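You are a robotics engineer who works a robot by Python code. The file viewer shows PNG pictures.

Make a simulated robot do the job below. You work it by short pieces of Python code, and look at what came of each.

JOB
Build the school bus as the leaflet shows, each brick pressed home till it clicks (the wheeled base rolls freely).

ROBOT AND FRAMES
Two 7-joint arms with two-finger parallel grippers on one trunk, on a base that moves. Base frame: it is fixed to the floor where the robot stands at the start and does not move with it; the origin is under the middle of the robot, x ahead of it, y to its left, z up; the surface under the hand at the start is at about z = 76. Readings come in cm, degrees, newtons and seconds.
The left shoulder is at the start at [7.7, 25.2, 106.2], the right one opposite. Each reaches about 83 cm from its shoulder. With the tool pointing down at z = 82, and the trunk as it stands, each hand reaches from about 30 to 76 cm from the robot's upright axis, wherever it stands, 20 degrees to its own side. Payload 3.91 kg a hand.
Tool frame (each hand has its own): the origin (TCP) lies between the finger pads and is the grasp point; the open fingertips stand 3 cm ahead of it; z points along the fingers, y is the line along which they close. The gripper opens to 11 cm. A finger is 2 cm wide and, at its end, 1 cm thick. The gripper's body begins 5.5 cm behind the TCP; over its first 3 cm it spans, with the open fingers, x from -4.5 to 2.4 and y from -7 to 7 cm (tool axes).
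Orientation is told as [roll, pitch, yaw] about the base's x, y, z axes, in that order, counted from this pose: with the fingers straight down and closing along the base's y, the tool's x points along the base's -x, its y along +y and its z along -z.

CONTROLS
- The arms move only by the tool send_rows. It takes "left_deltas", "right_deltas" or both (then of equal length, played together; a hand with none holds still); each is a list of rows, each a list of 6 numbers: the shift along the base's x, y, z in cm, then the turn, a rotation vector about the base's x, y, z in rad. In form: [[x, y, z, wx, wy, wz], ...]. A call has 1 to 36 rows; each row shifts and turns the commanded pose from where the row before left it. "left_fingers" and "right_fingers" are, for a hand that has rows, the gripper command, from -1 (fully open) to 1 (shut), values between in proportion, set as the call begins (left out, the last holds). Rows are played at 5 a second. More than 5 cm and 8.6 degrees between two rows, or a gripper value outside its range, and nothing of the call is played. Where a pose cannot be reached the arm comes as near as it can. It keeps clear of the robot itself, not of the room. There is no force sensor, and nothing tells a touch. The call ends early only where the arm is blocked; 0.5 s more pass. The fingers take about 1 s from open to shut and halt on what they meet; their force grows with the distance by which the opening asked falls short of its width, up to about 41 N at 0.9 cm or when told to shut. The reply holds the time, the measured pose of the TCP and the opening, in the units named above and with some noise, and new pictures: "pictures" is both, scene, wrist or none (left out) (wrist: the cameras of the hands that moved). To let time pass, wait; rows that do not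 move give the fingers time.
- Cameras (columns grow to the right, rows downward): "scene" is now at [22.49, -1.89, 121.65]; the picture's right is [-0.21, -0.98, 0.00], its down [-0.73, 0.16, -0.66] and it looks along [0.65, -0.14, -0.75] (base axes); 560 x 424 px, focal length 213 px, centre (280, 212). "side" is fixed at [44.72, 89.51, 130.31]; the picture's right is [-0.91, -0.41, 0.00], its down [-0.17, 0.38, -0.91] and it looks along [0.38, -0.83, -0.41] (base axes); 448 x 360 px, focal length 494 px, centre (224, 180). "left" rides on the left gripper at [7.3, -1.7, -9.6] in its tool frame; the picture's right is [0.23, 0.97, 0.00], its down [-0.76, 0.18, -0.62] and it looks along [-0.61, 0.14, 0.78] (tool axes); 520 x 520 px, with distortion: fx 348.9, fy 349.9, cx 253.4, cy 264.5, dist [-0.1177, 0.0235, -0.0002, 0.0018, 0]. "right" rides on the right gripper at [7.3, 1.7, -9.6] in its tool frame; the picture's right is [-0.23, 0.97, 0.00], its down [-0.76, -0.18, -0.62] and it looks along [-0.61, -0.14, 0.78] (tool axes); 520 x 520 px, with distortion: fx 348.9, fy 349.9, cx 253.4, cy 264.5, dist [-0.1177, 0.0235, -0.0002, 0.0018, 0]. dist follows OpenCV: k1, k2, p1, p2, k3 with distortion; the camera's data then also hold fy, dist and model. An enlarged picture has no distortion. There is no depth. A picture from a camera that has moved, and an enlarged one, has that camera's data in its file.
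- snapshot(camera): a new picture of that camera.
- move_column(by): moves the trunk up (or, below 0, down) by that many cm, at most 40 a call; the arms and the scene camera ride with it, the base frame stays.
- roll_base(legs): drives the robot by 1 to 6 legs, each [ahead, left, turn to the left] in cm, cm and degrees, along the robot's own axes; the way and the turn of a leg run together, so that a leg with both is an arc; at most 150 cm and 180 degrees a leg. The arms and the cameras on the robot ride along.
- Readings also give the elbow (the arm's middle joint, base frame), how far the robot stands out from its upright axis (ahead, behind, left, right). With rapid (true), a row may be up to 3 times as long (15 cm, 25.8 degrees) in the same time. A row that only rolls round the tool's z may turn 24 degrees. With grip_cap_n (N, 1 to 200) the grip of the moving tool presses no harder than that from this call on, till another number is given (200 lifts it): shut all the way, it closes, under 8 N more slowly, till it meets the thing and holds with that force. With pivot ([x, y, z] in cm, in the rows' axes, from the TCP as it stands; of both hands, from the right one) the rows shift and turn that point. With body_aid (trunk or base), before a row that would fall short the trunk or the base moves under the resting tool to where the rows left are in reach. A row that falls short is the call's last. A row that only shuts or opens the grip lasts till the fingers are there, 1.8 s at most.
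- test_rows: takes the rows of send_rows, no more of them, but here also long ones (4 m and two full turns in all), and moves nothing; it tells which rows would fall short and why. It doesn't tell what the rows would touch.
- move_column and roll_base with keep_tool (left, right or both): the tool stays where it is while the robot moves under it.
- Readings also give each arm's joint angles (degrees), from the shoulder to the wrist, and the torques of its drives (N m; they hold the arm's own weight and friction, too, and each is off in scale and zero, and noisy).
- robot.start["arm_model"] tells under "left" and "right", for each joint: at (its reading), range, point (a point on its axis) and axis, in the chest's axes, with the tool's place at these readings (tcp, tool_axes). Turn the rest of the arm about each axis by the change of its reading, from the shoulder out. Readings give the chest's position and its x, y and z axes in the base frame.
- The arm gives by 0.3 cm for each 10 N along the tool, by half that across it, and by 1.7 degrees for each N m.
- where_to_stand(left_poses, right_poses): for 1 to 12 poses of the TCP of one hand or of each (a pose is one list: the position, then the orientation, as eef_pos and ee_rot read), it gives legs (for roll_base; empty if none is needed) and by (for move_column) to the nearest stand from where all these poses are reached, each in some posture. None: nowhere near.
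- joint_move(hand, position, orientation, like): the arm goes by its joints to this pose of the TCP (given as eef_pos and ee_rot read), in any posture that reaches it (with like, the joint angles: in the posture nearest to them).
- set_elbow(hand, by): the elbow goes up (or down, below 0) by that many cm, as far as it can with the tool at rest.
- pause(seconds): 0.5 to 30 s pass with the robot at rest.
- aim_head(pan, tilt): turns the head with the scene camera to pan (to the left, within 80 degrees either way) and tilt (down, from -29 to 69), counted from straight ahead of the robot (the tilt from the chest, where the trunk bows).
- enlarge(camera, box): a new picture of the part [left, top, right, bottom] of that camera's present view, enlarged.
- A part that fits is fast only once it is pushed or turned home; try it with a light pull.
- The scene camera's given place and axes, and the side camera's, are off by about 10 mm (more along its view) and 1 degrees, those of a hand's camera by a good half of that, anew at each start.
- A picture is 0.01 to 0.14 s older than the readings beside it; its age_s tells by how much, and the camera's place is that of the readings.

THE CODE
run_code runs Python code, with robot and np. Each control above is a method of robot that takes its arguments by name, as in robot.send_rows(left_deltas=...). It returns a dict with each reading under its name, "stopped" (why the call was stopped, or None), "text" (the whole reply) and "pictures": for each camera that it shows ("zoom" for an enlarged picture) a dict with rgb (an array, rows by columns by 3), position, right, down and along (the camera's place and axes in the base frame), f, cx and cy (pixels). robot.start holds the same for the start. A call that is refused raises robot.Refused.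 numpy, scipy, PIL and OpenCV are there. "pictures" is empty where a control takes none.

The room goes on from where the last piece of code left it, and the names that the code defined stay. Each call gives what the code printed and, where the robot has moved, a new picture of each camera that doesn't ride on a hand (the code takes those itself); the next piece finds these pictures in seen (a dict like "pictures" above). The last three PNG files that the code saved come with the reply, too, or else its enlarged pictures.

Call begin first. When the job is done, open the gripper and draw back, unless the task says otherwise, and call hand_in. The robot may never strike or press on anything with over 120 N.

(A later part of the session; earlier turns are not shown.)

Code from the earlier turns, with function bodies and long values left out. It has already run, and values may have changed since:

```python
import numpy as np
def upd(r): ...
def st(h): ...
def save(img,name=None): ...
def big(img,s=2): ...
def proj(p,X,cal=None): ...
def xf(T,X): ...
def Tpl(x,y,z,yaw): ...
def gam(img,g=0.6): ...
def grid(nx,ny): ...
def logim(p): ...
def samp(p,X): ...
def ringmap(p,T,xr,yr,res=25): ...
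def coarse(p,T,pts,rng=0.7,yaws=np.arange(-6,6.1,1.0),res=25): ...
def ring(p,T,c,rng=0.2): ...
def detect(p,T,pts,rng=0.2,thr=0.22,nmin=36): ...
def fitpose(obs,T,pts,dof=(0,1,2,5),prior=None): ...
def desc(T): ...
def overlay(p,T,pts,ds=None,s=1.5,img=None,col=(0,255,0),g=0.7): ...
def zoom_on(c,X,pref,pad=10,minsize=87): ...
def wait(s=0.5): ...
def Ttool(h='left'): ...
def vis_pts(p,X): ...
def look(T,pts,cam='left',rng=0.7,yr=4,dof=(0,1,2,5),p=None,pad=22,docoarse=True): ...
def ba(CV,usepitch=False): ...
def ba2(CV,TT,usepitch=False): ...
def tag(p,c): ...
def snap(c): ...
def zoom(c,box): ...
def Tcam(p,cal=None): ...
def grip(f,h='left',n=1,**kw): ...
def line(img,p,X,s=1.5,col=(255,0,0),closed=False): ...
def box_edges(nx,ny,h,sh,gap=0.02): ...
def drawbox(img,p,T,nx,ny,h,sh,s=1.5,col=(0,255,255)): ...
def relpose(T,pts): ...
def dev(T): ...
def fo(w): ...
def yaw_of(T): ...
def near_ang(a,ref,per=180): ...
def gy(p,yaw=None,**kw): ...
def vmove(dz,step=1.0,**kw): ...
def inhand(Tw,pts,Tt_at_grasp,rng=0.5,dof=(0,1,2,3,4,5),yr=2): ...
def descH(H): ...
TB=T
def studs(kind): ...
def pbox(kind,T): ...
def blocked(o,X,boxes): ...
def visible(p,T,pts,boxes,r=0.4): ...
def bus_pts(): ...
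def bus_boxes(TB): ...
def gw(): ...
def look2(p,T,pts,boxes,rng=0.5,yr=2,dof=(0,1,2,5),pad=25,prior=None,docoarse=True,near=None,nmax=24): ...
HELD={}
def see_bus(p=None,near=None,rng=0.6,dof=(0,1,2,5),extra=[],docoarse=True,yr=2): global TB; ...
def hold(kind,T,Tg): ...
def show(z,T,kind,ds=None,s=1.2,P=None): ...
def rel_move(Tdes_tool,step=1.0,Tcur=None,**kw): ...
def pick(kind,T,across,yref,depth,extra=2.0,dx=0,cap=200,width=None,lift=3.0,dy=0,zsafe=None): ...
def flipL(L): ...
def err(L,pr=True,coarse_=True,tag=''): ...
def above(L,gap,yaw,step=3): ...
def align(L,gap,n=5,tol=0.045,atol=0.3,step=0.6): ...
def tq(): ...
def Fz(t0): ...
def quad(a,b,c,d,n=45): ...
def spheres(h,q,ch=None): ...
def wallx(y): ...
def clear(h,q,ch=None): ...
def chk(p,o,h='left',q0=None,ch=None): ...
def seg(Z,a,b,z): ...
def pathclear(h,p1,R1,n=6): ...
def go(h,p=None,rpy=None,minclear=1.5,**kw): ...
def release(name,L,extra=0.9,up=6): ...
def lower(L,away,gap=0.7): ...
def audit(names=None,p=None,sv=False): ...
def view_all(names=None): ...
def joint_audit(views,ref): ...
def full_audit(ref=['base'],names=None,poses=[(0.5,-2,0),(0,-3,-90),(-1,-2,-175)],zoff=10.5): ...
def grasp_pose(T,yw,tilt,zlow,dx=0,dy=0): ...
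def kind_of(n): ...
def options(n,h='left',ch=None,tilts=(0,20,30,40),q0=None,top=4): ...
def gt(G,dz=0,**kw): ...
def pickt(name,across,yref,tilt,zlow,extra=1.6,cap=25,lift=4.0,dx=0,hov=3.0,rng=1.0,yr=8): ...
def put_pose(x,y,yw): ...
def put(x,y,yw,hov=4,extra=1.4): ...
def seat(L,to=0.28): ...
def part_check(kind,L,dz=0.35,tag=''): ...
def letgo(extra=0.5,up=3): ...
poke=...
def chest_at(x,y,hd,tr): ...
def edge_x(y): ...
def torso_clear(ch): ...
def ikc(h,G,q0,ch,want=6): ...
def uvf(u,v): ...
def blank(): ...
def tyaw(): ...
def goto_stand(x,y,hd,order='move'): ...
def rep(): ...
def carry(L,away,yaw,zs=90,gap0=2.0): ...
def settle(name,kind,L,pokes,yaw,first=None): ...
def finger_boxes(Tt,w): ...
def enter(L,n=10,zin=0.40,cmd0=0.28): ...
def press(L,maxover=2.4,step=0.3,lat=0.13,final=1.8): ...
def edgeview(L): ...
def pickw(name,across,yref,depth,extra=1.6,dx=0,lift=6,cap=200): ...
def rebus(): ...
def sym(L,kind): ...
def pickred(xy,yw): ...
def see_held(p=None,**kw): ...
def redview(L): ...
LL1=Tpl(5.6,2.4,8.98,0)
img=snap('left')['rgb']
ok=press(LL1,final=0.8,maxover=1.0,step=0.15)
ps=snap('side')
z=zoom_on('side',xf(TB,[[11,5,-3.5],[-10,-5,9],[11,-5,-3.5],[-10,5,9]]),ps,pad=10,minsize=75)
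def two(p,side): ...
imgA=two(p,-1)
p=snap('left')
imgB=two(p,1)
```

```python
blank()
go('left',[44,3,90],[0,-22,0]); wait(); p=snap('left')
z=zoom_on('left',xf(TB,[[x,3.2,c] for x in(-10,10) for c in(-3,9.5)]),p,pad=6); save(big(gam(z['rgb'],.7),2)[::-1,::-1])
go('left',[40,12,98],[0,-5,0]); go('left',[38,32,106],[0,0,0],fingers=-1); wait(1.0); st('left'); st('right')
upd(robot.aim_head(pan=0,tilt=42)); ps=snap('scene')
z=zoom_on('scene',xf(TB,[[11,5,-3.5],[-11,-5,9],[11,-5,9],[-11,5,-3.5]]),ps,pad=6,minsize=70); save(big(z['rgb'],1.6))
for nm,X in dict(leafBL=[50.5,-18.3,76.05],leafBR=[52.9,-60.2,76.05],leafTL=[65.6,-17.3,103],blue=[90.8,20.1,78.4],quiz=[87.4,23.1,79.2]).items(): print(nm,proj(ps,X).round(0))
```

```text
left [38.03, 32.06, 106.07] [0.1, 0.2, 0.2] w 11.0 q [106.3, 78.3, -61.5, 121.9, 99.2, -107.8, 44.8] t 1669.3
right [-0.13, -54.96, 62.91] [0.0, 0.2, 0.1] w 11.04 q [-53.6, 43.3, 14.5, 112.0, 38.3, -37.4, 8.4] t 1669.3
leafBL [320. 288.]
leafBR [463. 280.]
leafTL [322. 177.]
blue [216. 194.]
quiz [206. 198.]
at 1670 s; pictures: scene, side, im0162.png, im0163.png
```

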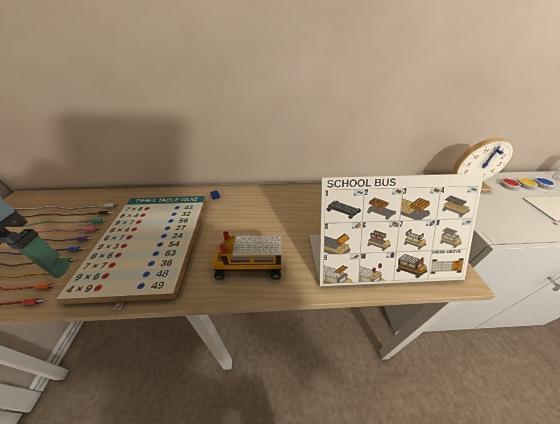

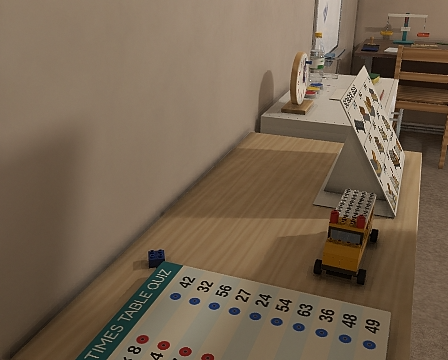

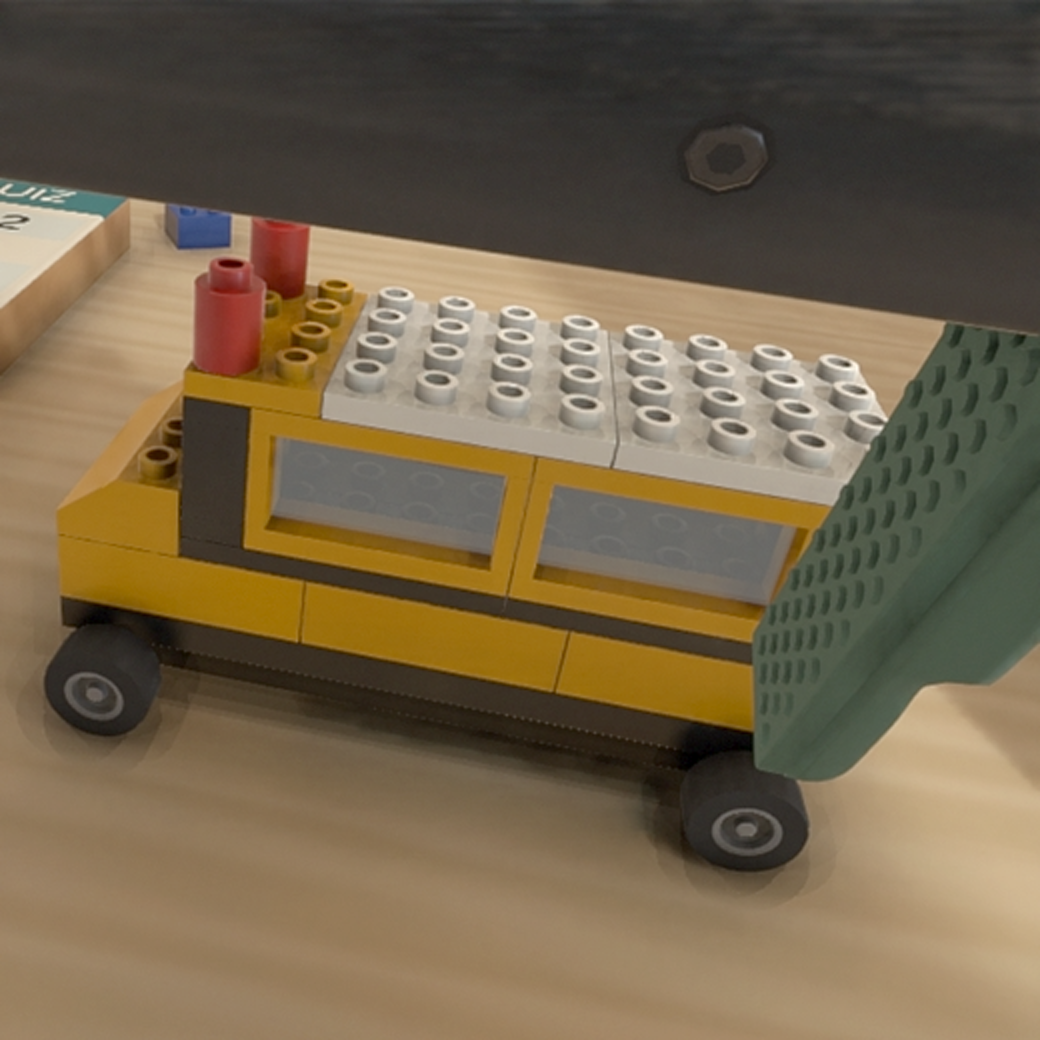

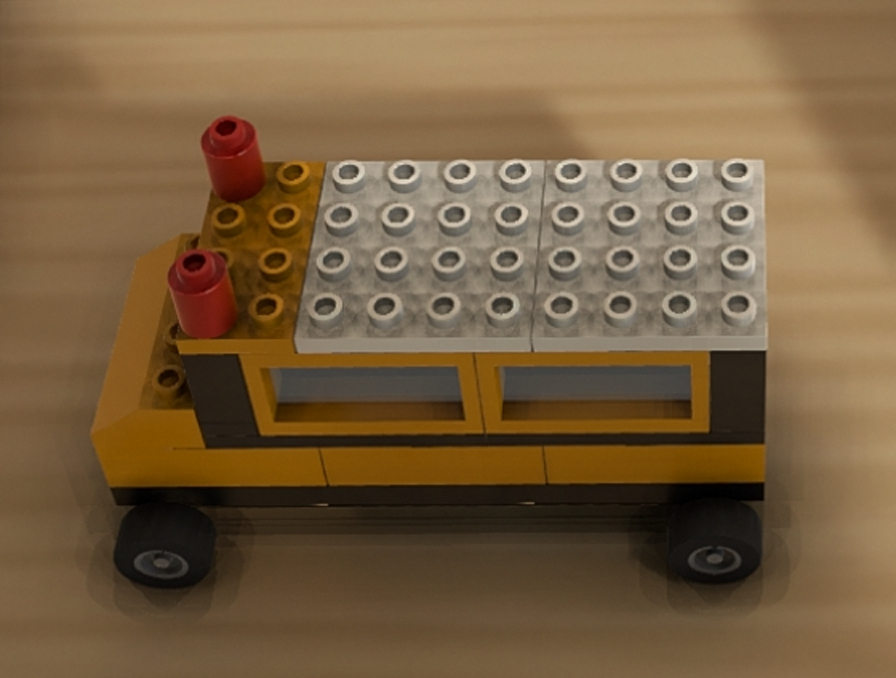

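Request:
hand_in()

```text
Handed in.
```

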